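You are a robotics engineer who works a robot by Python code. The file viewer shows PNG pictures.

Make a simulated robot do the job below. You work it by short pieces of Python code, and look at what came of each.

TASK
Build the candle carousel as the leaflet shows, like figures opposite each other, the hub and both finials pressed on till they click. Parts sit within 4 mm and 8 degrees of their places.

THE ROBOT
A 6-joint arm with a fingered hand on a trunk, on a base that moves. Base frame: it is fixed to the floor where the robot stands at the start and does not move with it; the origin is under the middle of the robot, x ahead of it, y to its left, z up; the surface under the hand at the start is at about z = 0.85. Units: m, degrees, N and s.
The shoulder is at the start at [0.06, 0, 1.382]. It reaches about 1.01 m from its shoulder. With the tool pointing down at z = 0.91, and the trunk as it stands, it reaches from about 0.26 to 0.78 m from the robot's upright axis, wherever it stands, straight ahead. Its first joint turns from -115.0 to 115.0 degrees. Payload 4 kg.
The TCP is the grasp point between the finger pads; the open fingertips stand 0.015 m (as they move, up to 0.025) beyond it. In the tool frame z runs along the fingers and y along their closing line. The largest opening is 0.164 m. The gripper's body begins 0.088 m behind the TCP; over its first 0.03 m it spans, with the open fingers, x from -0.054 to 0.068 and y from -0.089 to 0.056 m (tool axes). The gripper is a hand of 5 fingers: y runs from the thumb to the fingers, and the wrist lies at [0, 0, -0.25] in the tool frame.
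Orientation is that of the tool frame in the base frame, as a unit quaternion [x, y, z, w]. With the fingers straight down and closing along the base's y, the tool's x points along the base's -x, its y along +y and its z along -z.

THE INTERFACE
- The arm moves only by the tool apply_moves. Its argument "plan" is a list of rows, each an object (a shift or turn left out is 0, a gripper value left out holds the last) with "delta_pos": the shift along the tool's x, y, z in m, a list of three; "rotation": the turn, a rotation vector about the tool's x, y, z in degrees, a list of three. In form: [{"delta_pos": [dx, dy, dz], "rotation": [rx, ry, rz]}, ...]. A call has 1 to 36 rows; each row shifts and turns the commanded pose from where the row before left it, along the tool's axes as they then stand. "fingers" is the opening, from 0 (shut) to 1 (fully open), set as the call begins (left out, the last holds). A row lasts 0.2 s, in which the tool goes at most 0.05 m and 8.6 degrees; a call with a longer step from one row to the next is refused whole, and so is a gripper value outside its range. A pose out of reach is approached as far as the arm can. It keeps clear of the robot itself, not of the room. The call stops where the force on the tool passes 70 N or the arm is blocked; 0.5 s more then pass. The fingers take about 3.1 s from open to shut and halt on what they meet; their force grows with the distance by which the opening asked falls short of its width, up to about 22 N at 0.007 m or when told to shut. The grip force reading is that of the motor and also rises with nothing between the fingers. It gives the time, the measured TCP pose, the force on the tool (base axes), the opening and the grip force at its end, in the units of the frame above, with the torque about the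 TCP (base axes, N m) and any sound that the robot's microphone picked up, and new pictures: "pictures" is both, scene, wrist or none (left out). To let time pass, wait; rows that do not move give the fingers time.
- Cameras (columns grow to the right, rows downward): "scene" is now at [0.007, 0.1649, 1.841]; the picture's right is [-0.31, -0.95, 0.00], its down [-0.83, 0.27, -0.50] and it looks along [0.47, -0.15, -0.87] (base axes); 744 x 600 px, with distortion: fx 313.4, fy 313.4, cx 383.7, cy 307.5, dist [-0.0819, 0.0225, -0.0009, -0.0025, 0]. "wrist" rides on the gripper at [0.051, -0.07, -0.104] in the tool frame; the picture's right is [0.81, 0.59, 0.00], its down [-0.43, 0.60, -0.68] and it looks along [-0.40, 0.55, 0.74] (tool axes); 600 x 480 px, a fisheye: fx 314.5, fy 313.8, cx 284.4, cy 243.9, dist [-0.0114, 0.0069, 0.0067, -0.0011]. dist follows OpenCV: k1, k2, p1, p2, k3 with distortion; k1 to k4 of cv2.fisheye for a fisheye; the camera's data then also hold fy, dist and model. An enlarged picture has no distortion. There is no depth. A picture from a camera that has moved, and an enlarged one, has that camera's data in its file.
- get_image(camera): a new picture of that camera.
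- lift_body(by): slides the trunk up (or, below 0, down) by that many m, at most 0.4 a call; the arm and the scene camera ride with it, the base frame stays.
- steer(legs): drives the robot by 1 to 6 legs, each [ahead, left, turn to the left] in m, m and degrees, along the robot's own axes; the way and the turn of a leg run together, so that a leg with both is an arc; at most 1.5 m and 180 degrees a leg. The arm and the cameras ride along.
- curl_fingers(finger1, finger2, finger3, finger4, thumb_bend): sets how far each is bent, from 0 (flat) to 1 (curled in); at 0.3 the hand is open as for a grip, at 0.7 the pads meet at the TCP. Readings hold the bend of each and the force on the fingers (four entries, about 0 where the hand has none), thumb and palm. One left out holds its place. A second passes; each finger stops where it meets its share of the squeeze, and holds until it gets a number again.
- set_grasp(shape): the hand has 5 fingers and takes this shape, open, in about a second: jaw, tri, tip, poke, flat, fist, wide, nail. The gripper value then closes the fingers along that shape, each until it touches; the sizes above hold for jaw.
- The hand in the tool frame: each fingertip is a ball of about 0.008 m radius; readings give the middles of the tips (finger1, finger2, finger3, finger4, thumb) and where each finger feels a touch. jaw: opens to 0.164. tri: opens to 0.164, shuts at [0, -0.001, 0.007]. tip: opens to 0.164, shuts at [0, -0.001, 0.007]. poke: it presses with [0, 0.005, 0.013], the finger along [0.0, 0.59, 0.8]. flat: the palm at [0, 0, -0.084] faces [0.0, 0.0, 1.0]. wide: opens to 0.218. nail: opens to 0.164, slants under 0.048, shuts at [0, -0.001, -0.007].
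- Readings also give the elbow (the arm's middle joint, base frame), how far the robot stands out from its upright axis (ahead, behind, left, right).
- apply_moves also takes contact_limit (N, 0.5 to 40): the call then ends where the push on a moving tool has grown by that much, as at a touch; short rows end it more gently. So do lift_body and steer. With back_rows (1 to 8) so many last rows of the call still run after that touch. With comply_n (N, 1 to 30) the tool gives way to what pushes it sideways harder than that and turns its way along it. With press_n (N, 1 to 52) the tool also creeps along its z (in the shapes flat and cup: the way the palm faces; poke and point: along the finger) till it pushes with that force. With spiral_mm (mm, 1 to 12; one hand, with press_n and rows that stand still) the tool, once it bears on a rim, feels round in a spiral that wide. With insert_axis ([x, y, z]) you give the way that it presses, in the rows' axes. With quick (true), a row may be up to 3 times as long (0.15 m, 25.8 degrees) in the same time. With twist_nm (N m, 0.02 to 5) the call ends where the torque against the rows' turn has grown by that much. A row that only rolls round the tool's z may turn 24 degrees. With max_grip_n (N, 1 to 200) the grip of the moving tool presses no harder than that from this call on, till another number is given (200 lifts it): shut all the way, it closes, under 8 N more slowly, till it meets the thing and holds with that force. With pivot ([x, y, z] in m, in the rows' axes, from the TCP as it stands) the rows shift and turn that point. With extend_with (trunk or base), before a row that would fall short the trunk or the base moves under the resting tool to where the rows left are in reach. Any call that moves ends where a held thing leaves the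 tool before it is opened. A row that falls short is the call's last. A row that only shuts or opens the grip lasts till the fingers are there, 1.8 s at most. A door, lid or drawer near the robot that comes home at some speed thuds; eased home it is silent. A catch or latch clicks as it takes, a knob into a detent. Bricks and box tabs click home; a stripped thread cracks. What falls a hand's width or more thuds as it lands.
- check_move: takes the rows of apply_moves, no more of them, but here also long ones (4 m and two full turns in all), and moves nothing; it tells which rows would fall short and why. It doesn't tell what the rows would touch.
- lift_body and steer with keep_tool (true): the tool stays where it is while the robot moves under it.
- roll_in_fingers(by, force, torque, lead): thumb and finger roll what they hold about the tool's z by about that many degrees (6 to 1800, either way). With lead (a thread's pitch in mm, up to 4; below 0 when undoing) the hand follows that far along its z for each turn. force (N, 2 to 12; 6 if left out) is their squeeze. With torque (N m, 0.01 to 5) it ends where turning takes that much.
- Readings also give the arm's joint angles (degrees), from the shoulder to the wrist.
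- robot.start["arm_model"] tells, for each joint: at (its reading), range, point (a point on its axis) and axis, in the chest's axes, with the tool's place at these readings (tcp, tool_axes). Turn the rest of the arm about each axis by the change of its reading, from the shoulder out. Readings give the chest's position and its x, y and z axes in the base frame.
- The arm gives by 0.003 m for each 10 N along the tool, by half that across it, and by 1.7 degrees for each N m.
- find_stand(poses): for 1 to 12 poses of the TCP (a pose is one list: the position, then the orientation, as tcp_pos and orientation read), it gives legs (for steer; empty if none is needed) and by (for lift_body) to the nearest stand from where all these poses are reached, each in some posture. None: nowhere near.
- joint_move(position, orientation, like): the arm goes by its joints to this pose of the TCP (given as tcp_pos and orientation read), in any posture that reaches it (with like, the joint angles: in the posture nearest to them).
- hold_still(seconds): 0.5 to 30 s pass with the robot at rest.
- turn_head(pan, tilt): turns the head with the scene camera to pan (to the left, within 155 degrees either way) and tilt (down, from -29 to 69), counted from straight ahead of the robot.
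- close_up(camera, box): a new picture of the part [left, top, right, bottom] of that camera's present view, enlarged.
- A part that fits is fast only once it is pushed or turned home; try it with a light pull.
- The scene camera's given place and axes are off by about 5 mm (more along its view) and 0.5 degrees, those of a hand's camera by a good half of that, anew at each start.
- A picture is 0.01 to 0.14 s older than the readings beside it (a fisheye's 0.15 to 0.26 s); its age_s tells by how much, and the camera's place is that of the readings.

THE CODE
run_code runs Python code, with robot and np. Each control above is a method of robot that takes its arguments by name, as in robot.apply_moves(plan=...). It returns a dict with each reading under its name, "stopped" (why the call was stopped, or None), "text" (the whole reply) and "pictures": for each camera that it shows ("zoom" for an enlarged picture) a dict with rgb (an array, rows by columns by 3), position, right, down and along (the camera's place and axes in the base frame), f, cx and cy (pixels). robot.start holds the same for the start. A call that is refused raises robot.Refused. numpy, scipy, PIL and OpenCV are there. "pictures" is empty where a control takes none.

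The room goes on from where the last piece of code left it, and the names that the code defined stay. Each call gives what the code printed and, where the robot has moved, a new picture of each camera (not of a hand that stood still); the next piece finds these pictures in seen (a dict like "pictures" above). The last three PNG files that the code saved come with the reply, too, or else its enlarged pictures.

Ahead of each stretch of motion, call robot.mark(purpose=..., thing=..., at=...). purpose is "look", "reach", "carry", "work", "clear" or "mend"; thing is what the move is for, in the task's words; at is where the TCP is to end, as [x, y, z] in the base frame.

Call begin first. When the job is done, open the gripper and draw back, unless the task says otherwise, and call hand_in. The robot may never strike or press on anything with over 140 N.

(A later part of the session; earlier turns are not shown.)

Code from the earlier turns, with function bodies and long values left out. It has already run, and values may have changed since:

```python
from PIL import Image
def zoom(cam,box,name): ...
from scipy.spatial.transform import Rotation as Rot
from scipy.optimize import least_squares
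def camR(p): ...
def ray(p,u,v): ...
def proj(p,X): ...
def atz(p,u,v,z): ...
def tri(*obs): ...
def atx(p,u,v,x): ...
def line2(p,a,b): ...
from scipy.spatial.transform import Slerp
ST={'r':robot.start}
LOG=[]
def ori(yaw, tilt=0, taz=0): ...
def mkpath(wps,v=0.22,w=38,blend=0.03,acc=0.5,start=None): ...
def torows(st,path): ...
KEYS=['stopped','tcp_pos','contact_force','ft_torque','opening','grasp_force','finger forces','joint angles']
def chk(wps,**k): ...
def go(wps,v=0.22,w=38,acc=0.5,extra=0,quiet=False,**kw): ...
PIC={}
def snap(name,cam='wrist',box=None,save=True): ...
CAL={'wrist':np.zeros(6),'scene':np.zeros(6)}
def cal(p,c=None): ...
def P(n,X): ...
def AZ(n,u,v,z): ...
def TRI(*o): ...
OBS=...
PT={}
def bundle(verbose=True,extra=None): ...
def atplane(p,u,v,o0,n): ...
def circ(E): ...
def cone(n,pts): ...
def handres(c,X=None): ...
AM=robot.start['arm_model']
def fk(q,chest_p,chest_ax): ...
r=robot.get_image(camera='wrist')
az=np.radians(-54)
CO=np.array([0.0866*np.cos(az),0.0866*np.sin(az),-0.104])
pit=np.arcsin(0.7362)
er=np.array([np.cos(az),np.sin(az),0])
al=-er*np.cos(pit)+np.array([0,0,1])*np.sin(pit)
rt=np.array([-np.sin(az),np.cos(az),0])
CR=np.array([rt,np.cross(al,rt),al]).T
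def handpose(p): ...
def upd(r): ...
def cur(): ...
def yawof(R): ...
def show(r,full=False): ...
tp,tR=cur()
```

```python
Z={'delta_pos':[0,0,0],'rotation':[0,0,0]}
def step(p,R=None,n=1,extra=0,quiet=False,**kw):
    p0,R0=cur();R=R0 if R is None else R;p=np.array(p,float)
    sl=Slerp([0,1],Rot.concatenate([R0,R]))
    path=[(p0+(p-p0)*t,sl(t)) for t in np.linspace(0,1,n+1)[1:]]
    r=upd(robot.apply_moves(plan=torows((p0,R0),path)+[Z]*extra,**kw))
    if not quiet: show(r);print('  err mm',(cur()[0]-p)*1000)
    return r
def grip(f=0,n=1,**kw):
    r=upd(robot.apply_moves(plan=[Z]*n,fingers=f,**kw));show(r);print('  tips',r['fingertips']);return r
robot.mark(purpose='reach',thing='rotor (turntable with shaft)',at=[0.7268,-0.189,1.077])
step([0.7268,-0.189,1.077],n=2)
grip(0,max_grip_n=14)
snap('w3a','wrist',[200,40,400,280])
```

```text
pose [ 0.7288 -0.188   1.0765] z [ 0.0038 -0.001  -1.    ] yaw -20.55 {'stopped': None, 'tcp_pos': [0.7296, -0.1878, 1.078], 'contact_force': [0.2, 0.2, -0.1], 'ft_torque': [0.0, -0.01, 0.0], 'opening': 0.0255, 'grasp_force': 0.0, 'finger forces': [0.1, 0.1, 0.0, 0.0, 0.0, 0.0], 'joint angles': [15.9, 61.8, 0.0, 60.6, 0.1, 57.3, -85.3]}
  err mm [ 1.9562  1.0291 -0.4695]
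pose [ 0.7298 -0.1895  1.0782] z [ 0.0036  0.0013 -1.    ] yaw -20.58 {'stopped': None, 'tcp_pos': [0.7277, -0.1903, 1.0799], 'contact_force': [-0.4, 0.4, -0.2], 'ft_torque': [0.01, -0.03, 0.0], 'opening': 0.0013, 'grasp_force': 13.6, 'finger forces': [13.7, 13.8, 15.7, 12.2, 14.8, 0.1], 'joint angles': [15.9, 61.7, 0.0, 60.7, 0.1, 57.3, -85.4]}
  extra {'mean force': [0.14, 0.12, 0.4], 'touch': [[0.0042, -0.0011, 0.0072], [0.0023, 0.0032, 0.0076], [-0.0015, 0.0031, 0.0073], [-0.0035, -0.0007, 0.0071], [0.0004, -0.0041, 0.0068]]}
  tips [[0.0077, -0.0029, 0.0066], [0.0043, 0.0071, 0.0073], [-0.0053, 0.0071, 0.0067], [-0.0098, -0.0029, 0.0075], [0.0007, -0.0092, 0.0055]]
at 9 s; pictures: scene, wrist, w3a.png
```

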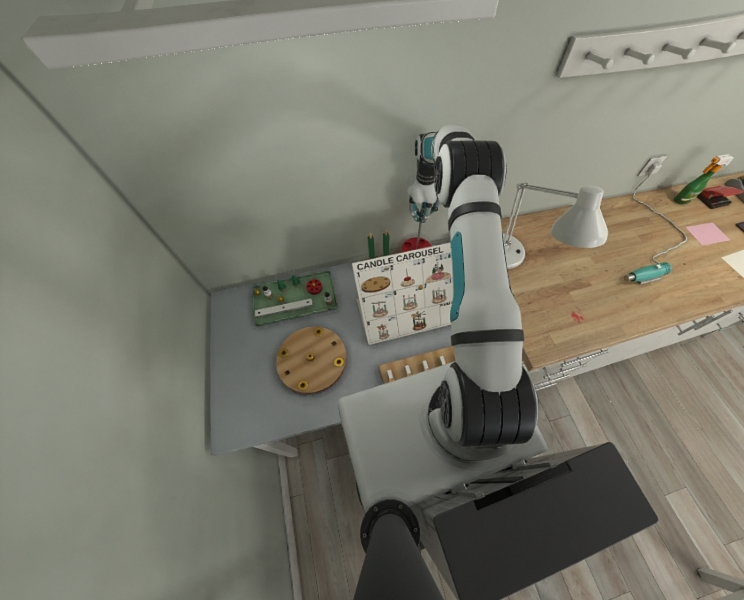

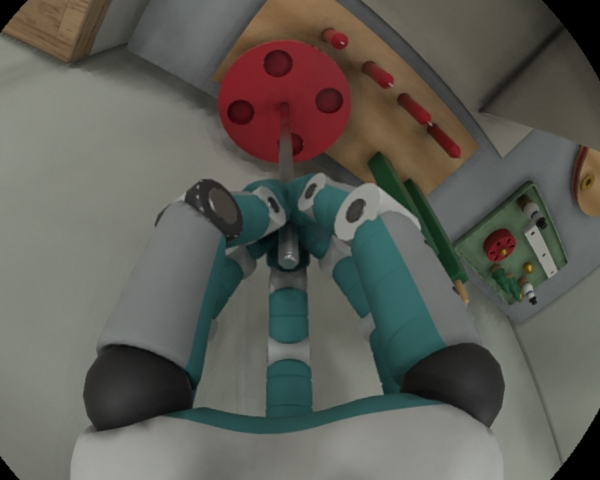

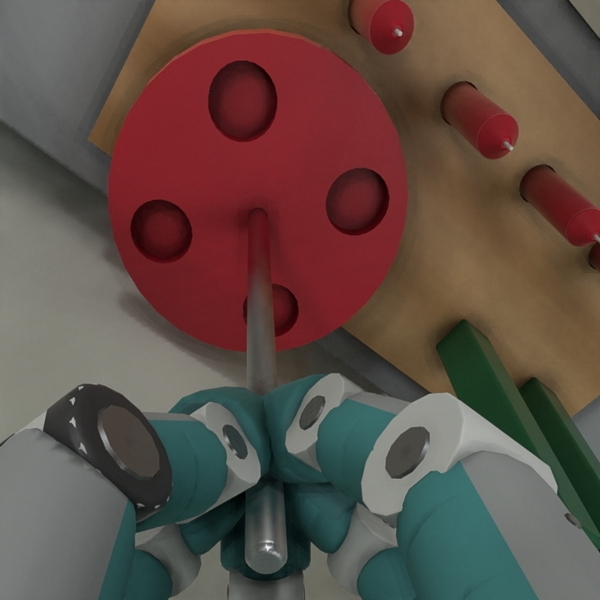

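```python
ST['pose']=(np.array([0.729,-0.189,1.078]),ST['pose'][1]);ST['var']=0.0004**2;ST['id']=4
POSE={}
def upd(r,rows=None):
    ST['r']=r;LOG.append({k:v for k,v in r.items() if k!='pictures'})
    pc,Rc=handpose(robot.get_image(camera='wrist')['pictures']['wrist'])
    pm=(pc+np.array(r['tcp_pos']))/2;Rm=Rot.concatenate([Rc,Rot.from_quat(r['orientation'])]).mean()
    ST['id']+=1;mv=0.0006**2
    if rows is not None and r['stopped'] is None:
        p,R=ST['pose'];p0=p.copy();ang=0
        for w in rows:
            p=p+R.apply(w['delta_pos']);R=R*Rot.from_rotvec(np.radians(w['rotation']));ang+=np.linalg.norm(w['rotation'])
        d=np.linalg.norm(p-p0)
        v=ST['var']+(0.0002+0.006*d+0.00003*ang)**2
        if np.linalg.norm(pm-p)>0.0035: v=1
        K=v/(v+mv);Kr=1 if (ang>3 or d>0.05 or v==1) else 0.5
        ST['pose']=(p+K*(pm-p),Rot.from_rotvec(Kr*(Rm*R.inv()).as_rotvec())*R);ST['var']=(1-K)*v
    else: ST['pose']=(pm,Rm);ST['var']=mv
    return r
def run(rows,**kw):
    soft=any(k in kw for k in('press_n','comply_n','spiral_mm','pivot'))
    return upd(robot.apply_moves(plan=rows,**kw),None if soft else rows)
def go(wps,v=0.22,w=38,acc=0.5,extra=0,quiet=False,**kw):
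    st,path=mkpath(wps,v=v,w=w,acc=acc);rows=torows(st,path)+[Z]*extra
    assert len(rows)<=36,len(rows)
    r=run(rows,**kw)
    if not quiet:
        show(r);p,R=cur();print('  err mm',(p-path[-1][0])*1000,'deg',np.degrees((R*path[-1][1].inv()).as_rotvec()))
    return r
def step(p,R=None,n=1,extra=0,quiet=False,**kw):
    p0,R0=cur();R=R0 if R is None else R;p=np.array(p,float)
    sl=Slerp([0,1],Rot.concatenate([R0,R]))
    path=[(p0+(p-p0)*t,sl(t)) for t in np.linspace(0,1,n+1)[1:]]
    r=run(torows((p0,R0),path)+[Z]*extra,**kw)
    if not quiet: show(r);print('  err mm',(cur()[0]-p)*1000)
    return r
def grip(f=0,n=1,**kw):
    r=run([Z]*n,fingers=f,**kw);show(r);print('  tips',r['fingertips']);return r
def setpose(p,pose):
    tp,tR=pose;p['position']=tp+tR.apply(CO);p['right'],p['down'],p['along']=(tR.as_matrix()@CR).T
def snap(name,cam='wrist',box=None,save=True):
    if box is None: p=robot.get_image(camera=cam)['pictures'][cam]
    else: p=robot.close_up(camera=cam,box=[int(round(b)) for b in box])['pictures']['zoom']
    p=dict(p);p['cam']=cam;p['tcp']=cur();p['id']=ST['id'];PIC[name]=p
    if cam=='wrist': setpose(p,cur())
    if save: Image.fromarray(p['rgb']).save(name+'.png')
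    return p
for n,p in PIC.items():
    p['id']={'1':1,'2':2,'3':4}.get(n[1],0)
    if p['cam']=='wrist':
        if p['id']==2: setpose(p,(np.array([0.7238,-0.1885,1.0792]),handpose(p)[1]))
        if p['id']==4: setpose(p,cur())
snap('w3b','wrist',[340,120,500,320])
p,R=cur()
wp=[([p[0],p[1],1.19],R,0.08),([0.66,-0.15,1.25],ori(-17),0.13),([0.66,0.19,1.25],ori(-4),0.18),([0.52,0.27,1.175],ori(0.4),0.15)]
chk(wp,acc=0.5)
robot.mark(purpose='carry',thing='rotor (turntable with shaft)',at=[0.52,0.27,1.175])
r=go(wp,acc=0.5)
print(r.get('touch'))
snap('w4a','wrist',[200,20,420,280])
snap('s4a','scene',[255,230,365,400])
```

```text
29 rows every row is in reach
fingertips at the last pose, as now bent (base frame): [[0.513, 0.268, 1.167], [0.516, 0.278, 1.167], [0.526, 0.278, 1.167], [0.53, 0.268, 1.167], [0.521, 0.262, 1.168]]
pose [0.5221 0.2696 1.1734] z [ 0.     -0.0015 -1.    ] yaw -0.01 {'stopped': None, 'tcp_pos': [0.5223, 0.2705, 1.1733], 'contact_force': [0.7, 0.2, -1.9], 'ft_torque': [0.02, 0.02, 0.0], 'opening': 0.0019, 'grasp_force': 14.2, 'finger forces': [14.2, 13.8, 15.8, 13.4, 14.4, 0.0], 'joint angles': [-30.2, 29.5, 0.0, 102.9, -0.1, 47.6, -59.7]}
  extra {'touch': [[0.004, -0.0008, 0.0064], [0.0017, 0.003, 0.007], [-0.0029, 0.003, 0.0071], [-0.0036, -0.0007, 0.0063], [0.0001, -0.0036, 0.0053]]}
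  err mm [ 2.1164 -0.3742 -1.6471] deg [-0.0882 -0.0029 -0.408 ]
[[0.004, -0.0008, 0.0064], [0.0017, 0.003, 0.007], [-0.0029, 0.003, 0.0071], [-0.0036, -0.0007, 0.0063], [0.0001, -0.0036, 0.0053]]
at 16 s; pictures: scene, wrist, w3b.png, w4a.png, s4a.png
```

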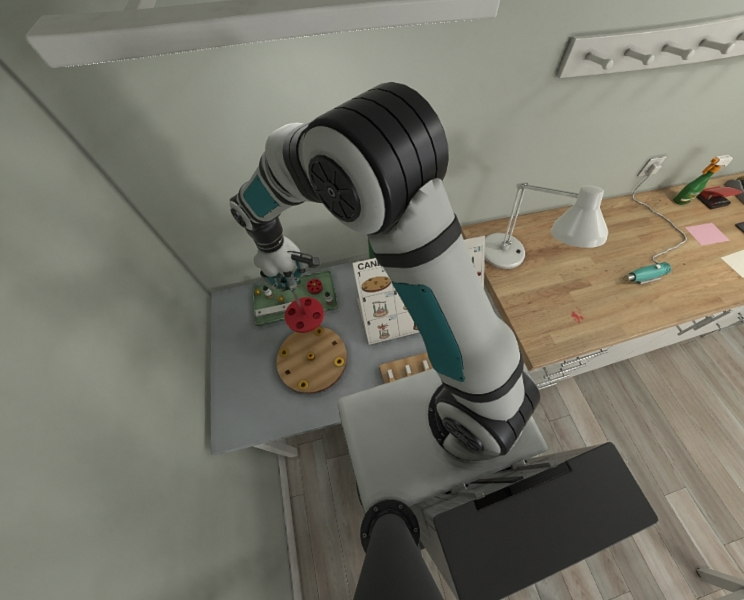

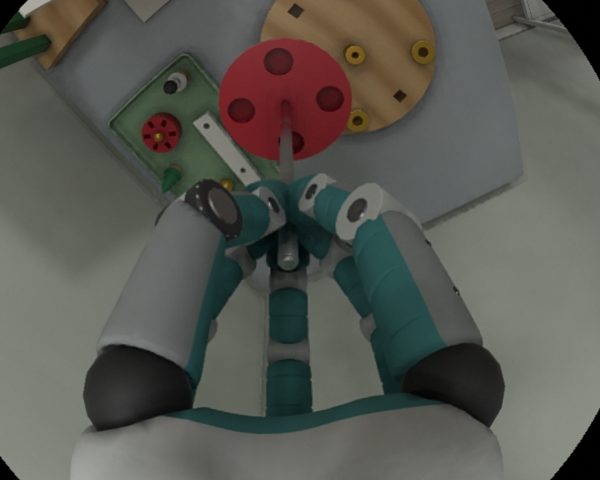

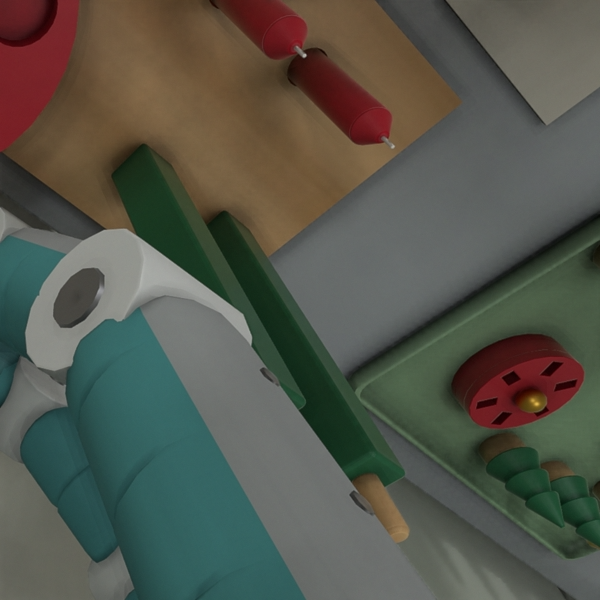

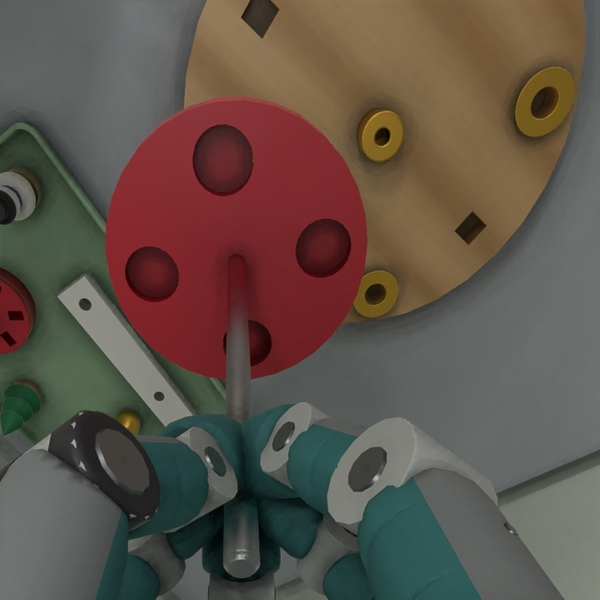

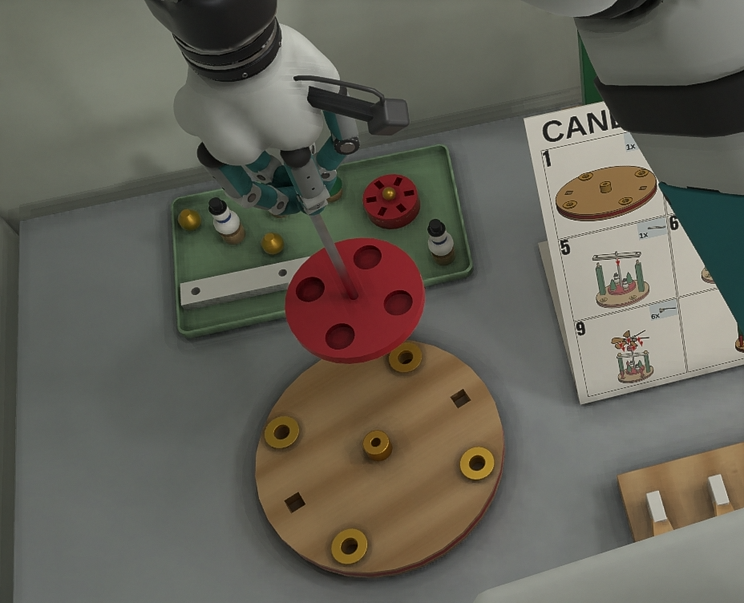

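```python
snap('w4b','wrist',[215,30,385,170])
snap('w4c','wrist',[330,20,450,140])
snap('w4d','wrist',[105,50,265,210])
```

```text
at 16 s; pictures: w4b.png, w4c.png, w4d.png
```

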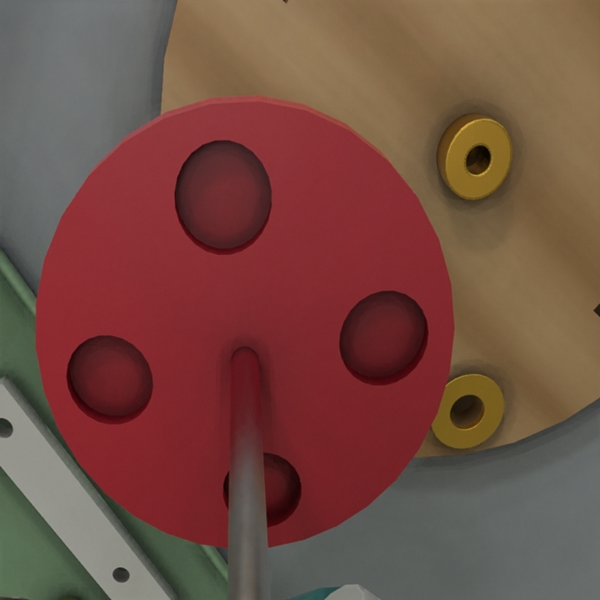

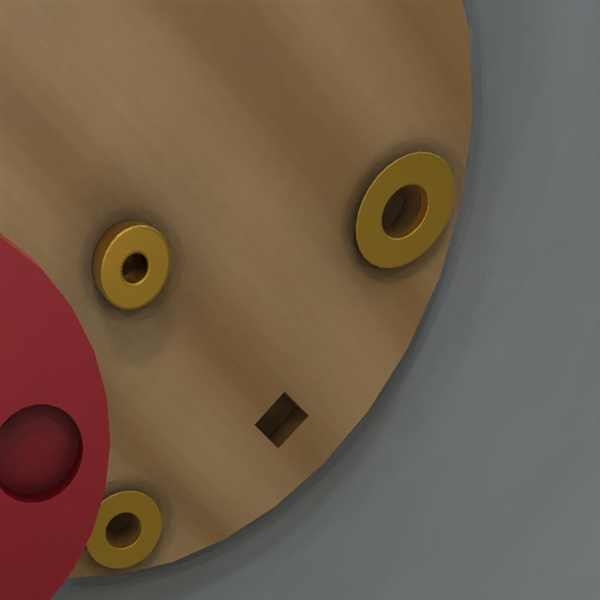

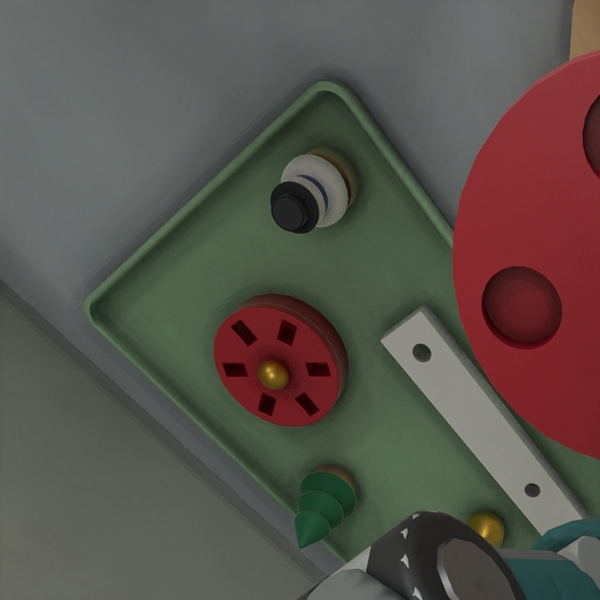

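```python
snap('s4b','scene',[272,292,342,348])
snap('s4c','scene',[272,330,352,395])
snap('w4e','wrist',[0,0,170,110])
```

```text
at 16 s; pictures: s4b.png, s4c.png, w4e.png
```

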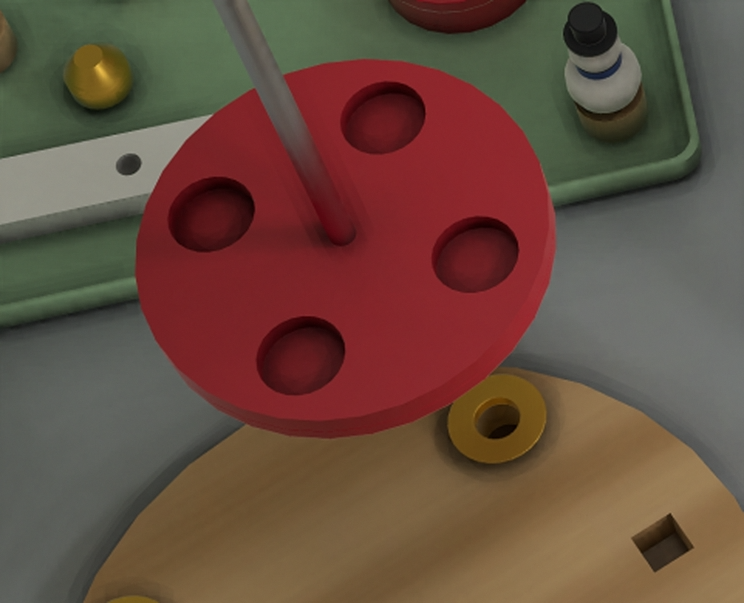

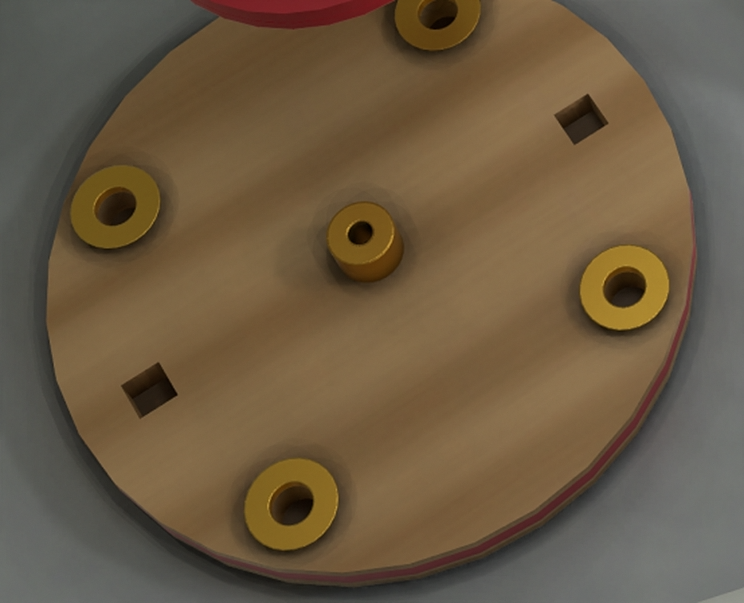

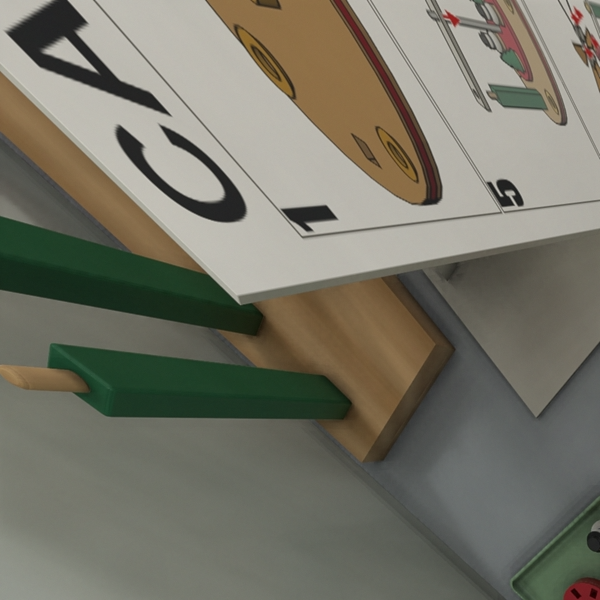

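```python
from scipy.ndimage import map_coordinates, gaussian_filter
from scipy.sparse import lil_matrix
DP={}
def cal(p,c=None):
    if isinstance(p,str):p=PIC[p]
    c=CAL[p['cam']] if c is None else c
    d=DP.get((p['cam'],p.get('id')),np.zeros(6))
    R=Rot.from_rotvec(d[3:]).as_matrix()@camR(p);q=dict(p)
    q['position']=np.array(p['position'])+d[:3]+R@c[:3];R2=R@Rot.from_rotvec(c[3:]).as_matrix()
    q['right'],q['down'],q['along']=R2.T;return q
def hand(n=None):
    # hand pose consistent with the fitted picture pose
    if n is None: tp,tR=cur();i=ST['id']
    else: tp,tR=handpose(PIC[n]);i=PIC[n]['id']
    d=DP.get(('wrist',i),np.zeros(6));R=Rot.from_rotvec(d[3:])*tR
    return tp+tR.apply(CO)+d[:3]-R.apply(CO),R
def rays(p,uv):
    uv=np.asarray(uv,float)
    if 'model' in p: return np.array([ray(p,*x)[1] for x in uv])
    d=np.c_[(uv[:,0]-p['cx'])/p['f'],(uv[:,1]-p['cy'])/p['f'],np.ones(len(uv))]@camR(p).T
    return d/np.linalg.norm(d,axis=1)[:,None]
def fitcirc(n,uv,z,r,w=0.0012,arc=None,it=3,draw=None):
    p=cal(n);im=gaussian_filter(p['rgb'].astype(float),(0.8,0.8,0));c=atz(p,*uv,z)[:2];H,W=im.shape[:2]
    for k in range(it):
        a=np.radians(np.arange(0,360,5.) if arc is None else np.arange(arc[0],arc[1],4.));s=np.linspace(-w,w,41)
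        X=c+(r+s)[None,:,None]*np.c_[np.cos(a),np.sin(a)][:,None,:]
        U=proj(p,np.c_[X.reshape(-1,2),np.full(X.size//2,z)])
        V=np.stack([map_coordinates(im[...,j],[U[:,1],U[:,0]],order=1,mode='nearest') for j in range(3)],-1).reshape(len(a),len(s),3)
        G=np.linalg.norm(np.gradient(V,axis=1),axis=2);i=G.argmax(1);g=G.max(1)
        Uc=U.reshape(len(a),len(s),2)[np.arange(len(a)),i]
        ok=(i>0)&(i<len(s)-1)&(Uc[:,0]>1)&(Uc[:,0]<W-2)&(Uc[:,1]>1)&(Uc[:,1]<H-2)
        E=X[np.arange(len(a)),i][ok]
        f=least_squares(lambda x:(np.linalg.norm(E-x[:2],axis=1)-x[2])*1000,np.r_[c,r],loss='cauchy',f_scale=0.12)
        c,r=f.x[:2],f.x[2];w*=0.75
    u=proj(p,np.r_[c,z])
    return u,np.r_[c,z],r,float(np.mean(np.abs(f.fun)<0.2)*ok.mean())
SIG={}
def bundle(verbose=True,extra=handres,names=None):
    names=list(OBS) if names is None else names
    X0=np.array([PT[n] if n in PT else TRI(*OBS[n])[0] for n in names])
    ids=sorted({(PIC[o[0]]['cam'],PIC[o[0]]['id']) for n in names for o in OBS[n]})
    O=[];RR=[];DC=[];CM=[];IP=[];IX=[];SG=[]
    for i,n in enumerate(names):
        for (pn,u,v) in OBS[n]:
            p=PIC[pn];o,d=ray(p,u,v);R=camR(p);O.append(o);RR.append(R);DC.append(R.T@d);CM.append(0 if p['cam']=='wrist' else 1);IP.append(ids.index((p['cam'],p['id'])));IX.append(i)
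            L=np.linalg.norm(X0[i]-o);SG.append(np.hypot(SIG.get(n,0.0003),L*np.hypot(1.0/p['f'],0.0003)))
    O,RR,DC,CM,IP,IX,SG=map(np.array,(O,RR,DC,CM,IP,IX,SG));k=len(ids)
    sp=np.array([[0.0006]*3+[np.radians(0.09)]*3 if c=='wrist' else [0.0008]*3+[np.radians(0.05)]*3 for c,_ in ids]).ravel()
    sc=np.r_[[0.002]*3,[np.radians(0.25)]*3,[0.004]*3,[np.radians(0.4)]*3]
    def res(x,det=False):
        c=x[:12].reshape(2,6);d=x[12:12+6*k].reshape(k,6);X=x[12+6*k:].reshape(-1,3)
        R=Rot.from_rotvec(d[:,3:]).as_matrix()[IP]@RR
        oo=O+d[IP,:3]+np.einsum('nij,nj->ni',R,c[CM,:3]);dd=np.einsum('nij,nj->ni',R@Rot.from_rotvec(c[:,3:]).as_matrix()[CM],DC)
        w=X[IX]-oo;e=w-dd*(w*dd).sum(1)[:,None]
        if det:return np.linalg.norm(e,axis=1)
        out=[(e/SG[:,None]).ravel(),x[:12]/sc,d.ravel()/sp]
        if extra is not None:out.append(extra({'wrist':c[0],'scene':c[1]},dict(zip(names,X))))
        return np.concatenate(out)
    x0=np.r_[CAL['wrist'],CAL['scene'],np.concatenate([DP.get(i,np.zeros(6)) for i in ids]),X0.ravel()]
    x=x0
    for it in range(5):
        f=res(x);J=np.array([(res(x+1e-6*e)-f)/1e-6 for e in np.eye(len(x))]).T
        wt=1/np.sqrt(1+(f/2.5)**2);A=J.T@(J*wt[:,None]);dx=-np.linalg.solve(A+np.eye(len(x))*10,J.T@(wt*f));x=x+dx
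        if np.abs(dx).max()<2e-5:break
    CAL['wrist']=x[:6];CAL['scene']=x[6:12]
    for j,i in enumerate(ids):DP[i]=x[12+6*j:18+6*j]
    sd=np.sqrt(np.diag(np.linalg.pinv(A)))
    for i,kk in enumerate(CAL):print(kk,np.round(CAL[kk][:3]*1000,2),np.round(np.degrees(CAL[kk][3:]),2),'sd',np.round(sd[6*i:6*i+3]*1000,2),np.round(np.degrees(sd[6*i+3:6*i+6]),2))
    D=res(x,True);b=12+6*k
    for i,n in enumerate(names):
        PT[n]=x[b+3*i:b+3+3*i]
        if verbose is True or (verbose and n in verbose):print(n,PT[n],np.round(D[IX==i]*1000,1),'sd',np.round(sd[b+3*i:b+3+3*i]*1000,1))
def addc(name,n,uv,z,r,**k):
    u,c,rr,q=fitcirc(n,uv,z,r,**k);print(name,n,np.round(u,1),c,'r',round(rr*1000,2),'q',round(q,2))
    OBS[name]=[o for o in OBS.get(name,[]) if o[0]!=n]+[(n,u[0],u[1])];SIG[name]=0.00012
addc('ctr','w4c',(134,267),.890,.0125);addc('ctr','s4c',(360,233),.890,.0125)
addc('c3','w4c',(405,211),.877,.018);addc('c3','s4c',(291,504),.877,.018)
addc('c2','w4c',(123,530),.877,.018);addc('c2','s4c',(114,207),.877,.018)
addc('c4','s4c',(624,287),.877,.018);addc('c1','s4b',(496,418),.877,.018)
print('bearing hole',fitcirc('w4c',(134,267),.890,.0043),'cup hole',fitcirc('w4c',(405,211),.877,.008))
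for nm,a,b in[('pC',(223,196),(475,254)),('pB',(109,379),(383,117)),('pD',(383,337),(300,355)),('pA',(262,489),(211,214))]:
    addc(nm,'w4b',a,1.0,.0125);addc(nm,'s4b',b,1.0,.0125)
OBS['s1']+=[('w4a',260,17),('s4c',581,119)];OBS['s2']+=[('w4c',281.5,419.5),('s4c',149.5,390)]
OBS['beamh3'].append(('w4d',421.5,352));OBS['beamh2']+=[('w4d',532,490),('s4b',128,164)]
OBS['hubball']+=[('w4d',273,374),('w3b',532,401)];OBS['tree2']+=[('w4d',301,547),('w3b',563,526)];OBS['snow2']+=[('w4d',289,212),('s4b',587,18)]
OBS['postL'].append(('w3b',400,535));OBS['leafTL'].append(('w4e',241,304))
OBS['cand3']=[('w2c',333,444),('w3b',305,54)];del OBS['cand3']
OBS['ptop']=[('w4a',241,558)];del OBS['ptop']
bundle()
```

```text
ctr w4c [134.8 267.2] [0.4325 0.2886 0.89  ] r 11.76 q 0.58
ctr s4c [360.7 232.1] [0.4318 0.2869 0.89  ] r 11.77 q 0.51
c3 w4c [409.2 208.8] [0.3478 0.3319 0.877 ] r 17.31 q 0.29
c3 s4c [291.2 501.8] [0.3489 0.3297 0.877 ] r 18.24 q 0.32
c2 w4c [124. 532.] [0.4756 0.3728 0.877 ] r 18.02 q 0.25
c2 s4c [116.5 206.8] [0.4738 0.37   0.877 ] r 17.84 q 0.35
c4 s4c [627.5 286.8] [0.3886 0.2027 0.877 ] r 17.77 q 0.28
c1 s4b [498.  417.4] [0.5147 0.2442 0.877 ] r 18.22 q 0.25
bearing hole (array([134.4973, 267.8616]), array([0.4327, 0.2887, 0.89  ]), np.float64(0.0043246876121450515), 0.9305555555555556) cup hole (array([404.204 , 210.9741]), array([0.3493, 0.3315, 0.877 ]), np.float64(0.007387868556414084), 0.9166666666666666)
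pC w4b [222.7 199. ] [0.5019 0.2315 1.    ] r 12.69 q 0.99
pC s4b [474.7 253.9] [0.5037 0.2305 1.    ] r 12.53 q 0.96
pB w4b [109.4 380.8] [0.5562 0.2482 1.    ] r 12.6 q 0.94
pB s4b [382.5 117.2] [0.5573 0.2472 1.    ] r 12.53 q 0.93
pD w4b [383.2 339.2] [0.4851 0.2858 1.    ] r 12.63 q 0.93
pD s4b [300.2 355.1] [0.4867 0.2843 1.    ] r 12.52 q 0.92
pA w4b [261.5 490.9] [0.5393 0.3022 1.    ] r 12.59 q 0.69
pA s4b [210.8 213.7] [0.5403 0.301  1.    ] r 12.5 q 0.94
wrist [-2.06 -0.74 -0.51] [0.04 0.05 0.15] sd [0.31 0.77 1.  ] [0.14 0.11 0.09]
scene [-3.57  2.62  5.94] [ 0.11 -0.36  0.23] sd [2.42 2.63 2.12] [0.15 0.14 0.12]
postL [ 0.7311 -0.0117  1.0489] [0.3 0.1 0.4 0.1] sd [1.1 1.2 1.1]
postR [ 0.7285 -0.0658  1.0482] [0.4 0.3] sd [1.5 1.2 1.5]
holeA [ 0.7573 -0.1639  0.9044] [0.4 0.2 0.2] sd [1.4 1.2 1.8]
holeB [ 0.7538 -0.2205  0.9053] [0.1 0.1 0.2] sd [1.6 1.1 3.5]
shaft [ 0.7268 -0.19    1.0961] [0.3 0.4 0.2 0.2] sd [1.2 1.  1.3]
c1 [0.5167 0.245  0.8764] [0.4 0.4 0.1 0.6 0.2] sd [1.3 1.5 1.6]
c2 [0.4768 0.3719 0.8754] [0.1 0.8 1.6 0.2 0.9 0.7] sd [1.4 1.7 1.7]
c3 [0.3495 0.3306 0.8783] [0.3 1.4 0.4 0.3] sd [1.3 1.6 1.7]
c4 [0.3898 0.2041 0.8771] [0.6 0.5 0.6] sd [1.3 1.4 1.8]
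s1 [0.4602 0.2049 0.8712] [0.3 0.4 1.  0.4] sd [1.3 1.4 1.7]
s2 [0.4066 0.3715 0.8716] [0.3 1.  0.1 0.1] sd [1.4 1.7 1.8]
ctr [0.4332 0.2878 0.8899] [0.  0.1 0.1 0.1] sd [1.3 1.5 1.7]
leafTL [0.5745 0.0891 1.1159] [1.4 0.3 0.6 1.4] sd [0.9 1.2 1. ]
leafBL [0.4253 0.0952 0.855 ] [0.3 0.3] sd [1.3 1.5 1.9]
tabFL [0.2316 0.6358 0.8505] [0.1 0.4] sd [1.9 2.8 3. ]
tabBL [0.8159 0.6064 0.851 ] [0.8 0.8] sd [2.5 2.8 2.7]
beamh1 [0.6614 0.4336 0.866 ] [0.2 0.3 0.6] sd [1.7 2.  2. ]
rackBL [0.3398 0.0843 0.8731] [0.1 0.4] sd [1.5 1.5 2.4]
holeC [ 0.6982 -0.2169  0.9003] [0.  0.1] sd [ 1.9  1.6 11. ]
holeD [ 0.7    -0.1619  0.9082] [0. 0.] sd [ 2.9  5.1 17.7]
cand1 [ 0.6525 -0.1916  0.9474] [0.1 0.2] sd [ 1.1  3.9 17.4]
cand2 [ 0.6553 -0.1363  0.9355] [0. 0.] sd [ 1.5 23.3 57.5]
beamh2 [0.656  0.3461 0.8651] [0.3 0.3 0.4 0.1] sd [1.6 1.7 1.9]
beamh3 [0.6498 0.2581 0.8658] [0.5 0.3 0.3] sd [1.5 1.6 1.8]
hubball [0.7085 0.2214 0.8799] [0.4 0.4 0.3 0.4] sd [1.5 1.5 1.5]
tree2 [0.7455 0.2817 0.9202] [0.4 0.2 0.3 0.3] sd [1.5 1.6 1.5]
tree1 [0.7424 0.3369 0.9203] [0.5 0.7] sd [1.7 1.8 1.9]
snow2 [0.6296 0.1831 0.9176] [0.9 0.6 0.2 0.1] sd [1.3 1.4 1.5]
snow1 [0.7235 0.3884 0.9164] [0.2 0.3] sd [1.8 1.9 2. ]
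fin2 [0.6966 0.3512 0.8624] [0.5 0.8] sd [1.8 1.9 2. ]
pC [0.5016 0.2303 1.0051] [0.1 0.2] sd [1.1 1.3 2. ]
pB [0.555  0.2467 1.0052] [0.2 0.4] sd [1.3 1.3 2.5]
pD [0.4852 0.284  1.0043] [0.2 0.3] sd [1.1 1.4 1.8]
pA [0.5389 0.3004 1.0038] [0.3 0.5] sd [1.2 1.5 2.1]
at 16 s; pictures: none, as the robot has not moved
```

```python
addc('ctr','w4c',(134,267),.890,.0043,w=0.0008);addc('ctr','s4c',(360,233),.890,.0043,w=0.0008)
for a in[('c3','w4c',(405,211)),('c3','s4c',(291,504)),('c2','w4c',(123,530)),('c2','s4c',(114,207)),('c4','s4c',(624,287)),('c1','s4b',(496,418))]: addc(*a,.877,.0074,w=0.0009)
for n in['holeC','holeD','cand1','cand2']:OBS.pop(n)
bundle(verbose=['ctr','c1','c2','c3','c4','s1','s2','pA','pB','pC','pD'])
hp,hR=hand();print('hand',hp,hR.apply([0,0,1]),cur()[0])
pc=np.mean([PT[k] for k in('pA','pB','pC','pD')],0);print('platform',pc,hR.inv().apply(pc-hp))
print('hole radius',[np.linalg.norm(PT[k]-pc) for k in('pA','pB','pC','pD')])
g=hp+hR.apply([0,0,0.0066]);d=(pc-g)/np.linalg.norm(pc-g);print('dir',d,'pin',pc+d*0.05)
print('shaft top px',P('w4a',g-d*0.024))
print('cups mean',np.mean([PT[k] for k in('c1','c2','c3','c4')],0),(PT['s1']+PT['s2'])/2)
```

```text
ctr w4c [134.5 267.9] [0.4334 0.288  0.89  ] r 4.32 q 0.92
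ctr s4c [360.2 232.7] [0.433  0.2879 0.89  ] r 4.37 q 0.93
c3 w4c [404.2 211. ] [0.3503 0.3308 0.877 ] r 7.37 q 0.9
c3 s4c [291.  503.2] [0.3498 0.3309 0.877 ] r 7.48 q 0.81
c2 w4c [122.9 530. ] [0.4765 0.371  0.877 ] r 7.3 q 0.88
c2 s4c [115. 206.] [0.4761 0.3713 0.877 ] r 7.34 q 0.88
c4 s4c [624.1 286.5] [0.3901 0.2047 0.877 ] r 7.64 q 0.83
c1 s4b [496.9 418. ] [0.5161 0.2452 0.877 ] r 7.32 q 0.85
wrist [-1.98 -0.67 -0.44] [0.06 0.02 0.15] sd [0.31 0.78 1.  ] [0.14 0.11 0.09]
scene [-4.56  2.9   5.71] [ 0.12 -0.3   0.22] sd [2.43 2.64 2.13] [0.15 0.14 0.12]
c1 [0.5169 0.2452 0.8757] [0.4 0.4 0.1 0.5 0.2] sd [1.3 1.5 1.6]
c2 [0.477  0.3718 0.8748] [0.2 0.7 1.5 0.2 0.6 0.2] sd [1.4 1.7 1.7]
c3 [0.35   0.3311 0.8762] [0.2 0.7 0.1 0.2] sd [1.4 1.6 1.7]
c4 [0.3902 0.2047 0.8764] [0.2 0.  0.1] sd [1.3 1.4 1.8]
s1 [0.4603 0.2048 0.8708] [0.2 0.3 1.1 0.5] sd [1.3 1.4 1.7]
s2 [0.4066 0.3716 0.8713] [0.2 1.  0.2 0.2] sd [1.4 1.7 1.8]
ctr [0.4333 0.288  0.8893] [0.1 0.3 0.2 0.2] sd [1.3 1.5 1.7]
pC [0.5016 0.2303 1.005 ] [0.1 0.2] sd [1.1 1.3 2. ]
pB [0.555  0.2467 1.0051] [0.2 0.3] sd [1.3 1.3 2.5]
pD [0.4852 0.284  1.0042] [0.1 0.2] sd [1.1 1.4 1.8]
pA [0.5389 0.3004 1.0037] [0.3 0.4] sd [1.2 1.5 2.1]
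hand [0.5221 0.2695 1.1733] [-0.     -0.0023 -1.    ] [0.5221 0.2696 1.1734]
platform [0.5202 0.2654 1.0045] [ 0.0019 -0.0038  0.1688]
hole radius [np.float64(0.03977463223859148), np.float64(0.0395368552330524), np.float64(0.03968383857261985), np.float64(0.03964854075033502)]
dir [-0.0117 -0.0254 -0.9996] pin [0.5196 0.2641 0.9545]
shaft top px [243.558  559.4372]
cups mean [0.4335 0.2882 0.8758] [0.4335 0.2882 0.871 ]
at 16 s; pictures: none, as the robot has not moved
```

```python
def align(a,b):
    a=np.array(a,float)/np.linalg.norm(a);b=np.array(b,float)/np.linalg.norm(b);ax=np.cross(a,b);s=np.linalg.norm(ax)
    return Rot.from_rotvec(ax/s*np.arctan2(s,a@b)) if s>1e-9 else Rot.identity()
pc=np.mean([AZ(*[o for o in OBS[k] if o[0]=='w4b'][0],1.0025) for k in('pA','pB','pC','pD')],0)
d=(pc-g)/np.linalg.norm(pc-g);print(pc,d)
pc_t=hR.inv().apply(pc-hp)
Rn=align(d,[0,0,-1])*hR
tgt=np.r_[0.4334,0.2881,0.950]-Rn.apply(pc_t);print(tgt)
robot.mark(purpose='carry',thing='rotor (turntable with shaft)',at=tgt.tolist())
r=go([(tgt+[0.012,-0.002,0.014],Rn,0.11),(tgt,Rn,0.05)],acc=0.45)
snap('w5a','wrist',[170,0,410,210])
snap('s5a','scene',[272,315,352,395])
```

```text
[0.5205 0.2656 1.0025] [-0.0098 -0.0235 -0.9997]
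[0.4333 0.288  1.1209]
pose [0.4332 0.289  1.1212] z [ 0.0099  0.0219 -0.9997] yaw -0.12 {'stopped': None, 'tcp_pos': [0.4331, 0.2892, 1.1207], 'contact_force': [-0.1, -0.1, -2.3], 'ft_torque': [-0.02, 0.02, 0.01], 'opening': 0.0018, 'grasp_force': 13.9, 'finger forces': [13.2, 13.6, 15.4, 13.4, 14.4, 0.0], 'joint angles': [-37.3, 27.1, 0.0, 117.1, 1.2, 34.5, -53.6]}
  extra {'touch': [[0.0035, -0.0012, 0.0076], [0.0025, 0.0033, 0.0073], [-0.0029, 0.0026, 0.0067], [-0.0041, -0.0011, 0.0068], [-0.001, -0.0041, 0.0057]]}
  err mm [-0.1552  1.0123  0.2973] deg [ 0.0376 -0.0035 -0.0799]
at 18 s; pictures: scene, wrist, w5a.png, s5a.png
```

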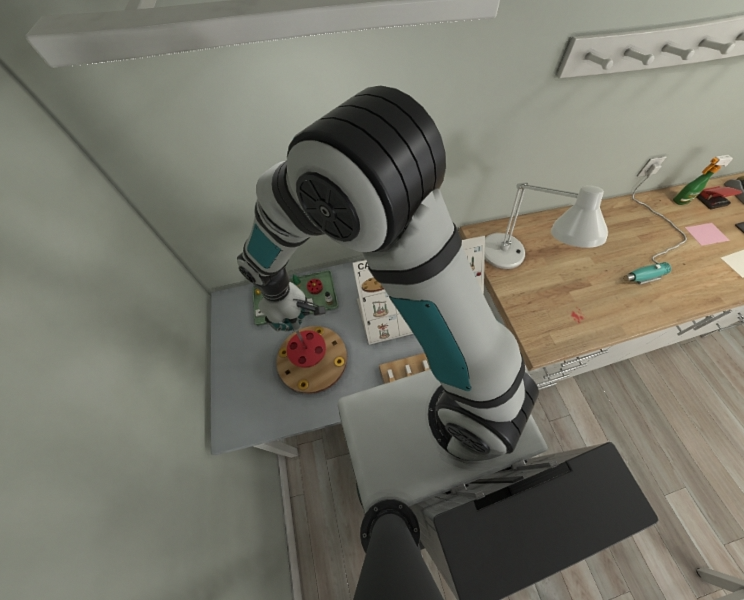

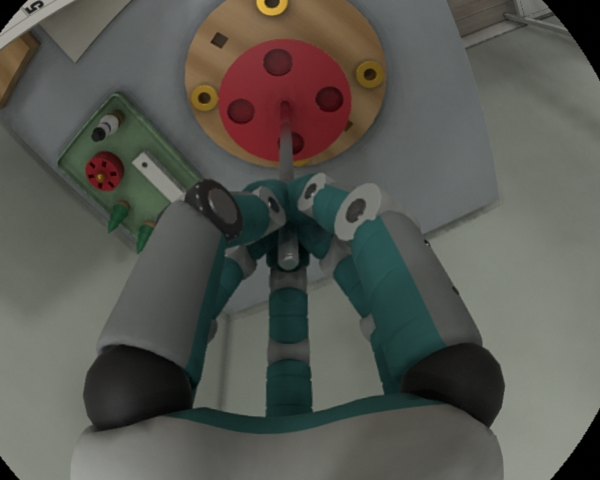

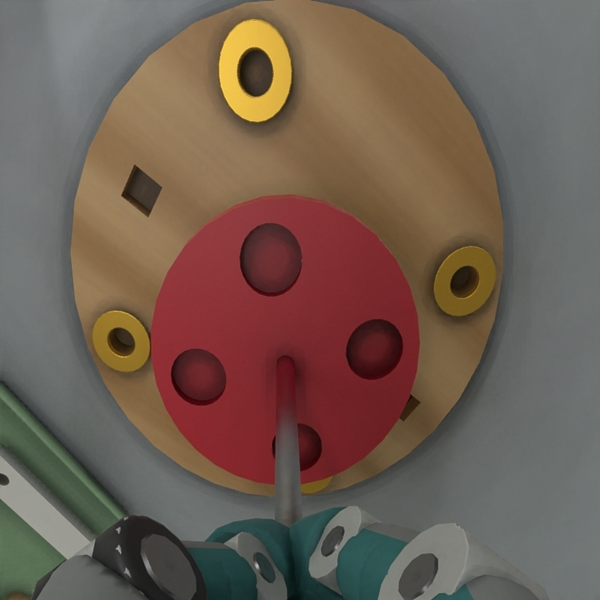

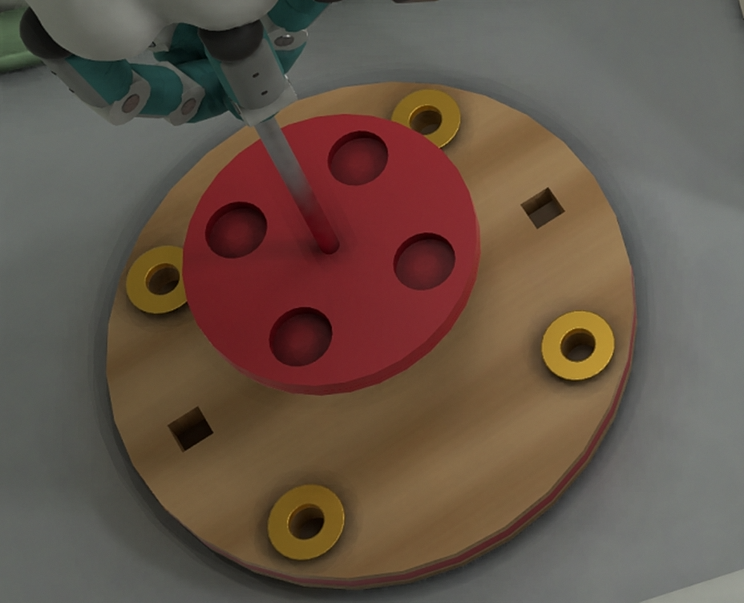

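```python
for a in[('c4','w5a',(255,71)),('c3','w5a',(465,281)),('c1','w5a',(121,341)),('c4','s5a',(578,345)),('c3','s5a',(306,521)),('c2','s5a',(164,279)),('c1','s5a',(426,121))]: addc(*a,.876,.0074,w=0.0009)
OBS['s1']+=[('w5a',141.5,191),('s5a',543,207.5)];OBS['s2']+=[('s5a',190.5,429)]
for nm,a,b in[('qC',(270,259),(424,261)),('qB',(198,377),(358,157)),('qD',(374,349),(300,336)),('qA',(296,447),(236,229))]:
    addc(nm,'w5a',a,.95,.0125);addc(nm,'s5a',b,.95,.0125)
bundle(verbose=['ctr','c1','c2','c3','c4','s1','s2','qA','qB','qC','qD'])
hp,hR=hand();print('hand',hp,hR.apply([0,0,1]),cur()[0])
pc=np.mean([PT[k] for k in('qA','qB','qC','qD')],0);print('platform',pc,hR.inv().apply(pc-hp),[np.linalg.norm(PT[k]-pc) for k in('qA','qB','qC','qD')])
for z in(0.948,0.952):
  for n in('w5a','s5a'):print(z,n,np.mean([AZ(*[o for o in OBS[k] if o[0]==n][0],z) for k in('qA','qB','qC','qD')],0))
```

```text
c4 w5a [254.7  72.1] [0.3882 0.206  0.876 ] r 7.64 q 0.92
c3 w5a [464.1 281.7] [0.3482 0.3324 0.876 ] r 7.3 q 0.82
c1 w5a [120.7 341.6] [0.5147 0.2462 0.876 ] r 7.42 q 0.76
c4 s5a [577.5 344.7] [0.3906 0.2046 0.876 ] r 7.59 q 0.74
c3 s5a [305.9 521.2] [0.3502 0.3309 0.876 ] r 7.47 q 0.72
c2 s5a [162.3 278.8] [0.4766 0.3714 0.876 ] r 7.35 q 0.83
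c1 s5a [425.4 119.7] [0.5171 0.245  0.876 ] r 7.29 q 0.65
qC w5a [270.5 260.6] [0.4153 0.2543 0.95  ] r 12.56 q 0.93
qC s5a [423.7 260.9] [0.4154 0.2533 0.95  ] r 12.5 q 0.93
qB w5a [198.3 377.5] [0.4694 0.271  0.95  ] r 12.57 q 0.9
qB s5a [357.5 157.7] [0.4694 0.2701 0.95  ] r 12.52 q 0.89
qD w5a [373.9 349.9] [0.3987 0.3083 0.95  ] r 12.57 q 0.94
qD s5a [300.3 336.1] [0.3989 0.3071 0.95  ] r 12.56 q 0.86
qA w5a [296.3 447.7] [0.4528 0.325  0.95  ] r 12.6 q 0.6
qA s5a [235.7 229.4] [0.4529 0.324  0.95  ] r 12.57 q 0.89
wrist [-2.11 -0.72 -0.44] [0.05 0.06 0.11] sd [0.29 0.77 1.  ] [0.14 0.11 0.08]
scene [-4.42  2.8   3.98] [ 0.08 -0.32  0.19] sd [2.36 2.58 1.9 ] [0.14 0.14 0.1 ]
c1 [0.5163 0.2459 0.8752] [0.5 0.3 0.2 0.6 0.2 0.4 0.2] sd [1.2 1.3 1.5]
c2 [0.4763 0.3728 0.8742] [0.2 0.8 1.5 0.3 0.6 0.2 0.1] sd [1.2 1.4 1.6]
c3 [0.349  0.3319 0.8756] [0.2 0.7 0.1 0.2 0.1 0.1] sd [1.2 1.4 1.6]
c4 [0.3893 0.2054 0.876 ] [0.1 0.1 0.2 0.2 0.2] sd [1.1 1.3 1.6]
s1 [0.4595 0.2053 0.8704] [0.1 0.2 1.3 0.3 0.5 0.3] sd [1.2 1.3 1.6]
s2 [0.4057 0.3726 0.8706] [0.2 1.  0.1 0.2 0.1] sd [1.2 1.5 1.7]
ctr [0.4326 0.2888 0.8887] [0.1 0.2 0.1 0.2] sd [1.2 1.3 1.6]
qC [0.4168 0.2546 0.9447] [0.1 0.1] sd [1.2 1.3 2.9]
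qB [0.4727 0.2721 0.9418] [0.1 0.1] sd [2.  1.4 4.4]
qD [0.3996 0.3089 0.9461] [0.2 0.2] sd [1.2 1.4 2.4]
qA [0.4545 0.3261 0.9453] [0.3 0.3] sd [1.5 1.6 3. ]
hand [0.4337 0.2886 1.1211] [ 0.0112  0.0212 -0.9997] [0.4332 0.289  1.1212]
platform [0.4359 0.2904 0.9445] [-0.0002 -0.0019  0.1766] [np.float64(0.040277628888346434), np.float64(0.04120570052120789), np.float64(0.0406150518100629), np.float64(0.04074209119008886)]
0.948 w5a [0.4352 0.2896 0.948 ]
0.948 s5a [0.4341 0.2899 0.948 ]
0.952 w5a [0.4344 0.2886 0.952 ]
0.952 s5a [0.4321 0.2893 0.952 ]
at 18 s; pictures: none, as the robot has not moved
```

```python
def rel(dps,R=None,quiet=False,**kw):
    # base-frame shifts, one per row
    p0,R0=cur();path=[];p=p0.copy()
    for d in dps: p=p+np.array(d,float);path.append((p.copy(),R0))
    if R is not None:
        sl=Slerp([0,1],Rot.concatenate([R0,R[0]]));path=[(q,sl(min(1,(i+1)/R[1]))) for i,(q,_) in enumerate(path)]
    r=run(torows((p0,R0),path),**kw)
    if not quiet: show(r);print('  moved mm',(cur()[0]-p0)*1000)
    return r
robot.mark(purpose='carry',thing='rotor (turntable with shaft)',at=[0.4315,0.2885,1.072])
r=rel([[-0.0018,-0.0005,-0.002]]+[[0,0,-0.004]]*13,contact_limit=4)
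snap('w6a','wrist',[170,0,410,210])
snap('s6a','scene',[272,315,352,395])
```

```text
pose [0.4306 0.2885 1.0767] z [ 0.009   0.0227 -0.9997] yaw 0.0 {'stopped': "stopped in row 14: the force on the tool changed by as much as was asked; the commanded pose now lies on the row's line, as far along as the tool got", 'tcp_pos': [0.4309, 0.2892, 1.0768], 'contact_force': [0.0, 0.3, -1.1], 'ft_torque': [-0.02, 0.02, -0.03], 'opening': 0.0018, 'grasp_force': 14.1, 'finger forces': [14.0, 13.3, 15.6, 13.7, 13.9, 0.0], 'joint angles': [-37.4, 32.8, 0.0, 116.8, 1.5, 29.1, -53.8]}
  extra {'touch': [[0.0043, -0.0012, 0.007], [0.0029, 0.0031, 0.0071], [-0.0024, 0.0032, 0.0069], [-0.0041, -0.0012, 0.0071], [0.0, -0.0036, 0.006]], 'stopped in row 14': "the force on the tool changed by as much as was asked; the commanded pose now lies on the row's line, as far along as the tool got"}
  moved mm [ -2.6135  -0.4323 -44.4868]
at 21 s; pictures: scene, wrist, w6a.png, s6a.png
```

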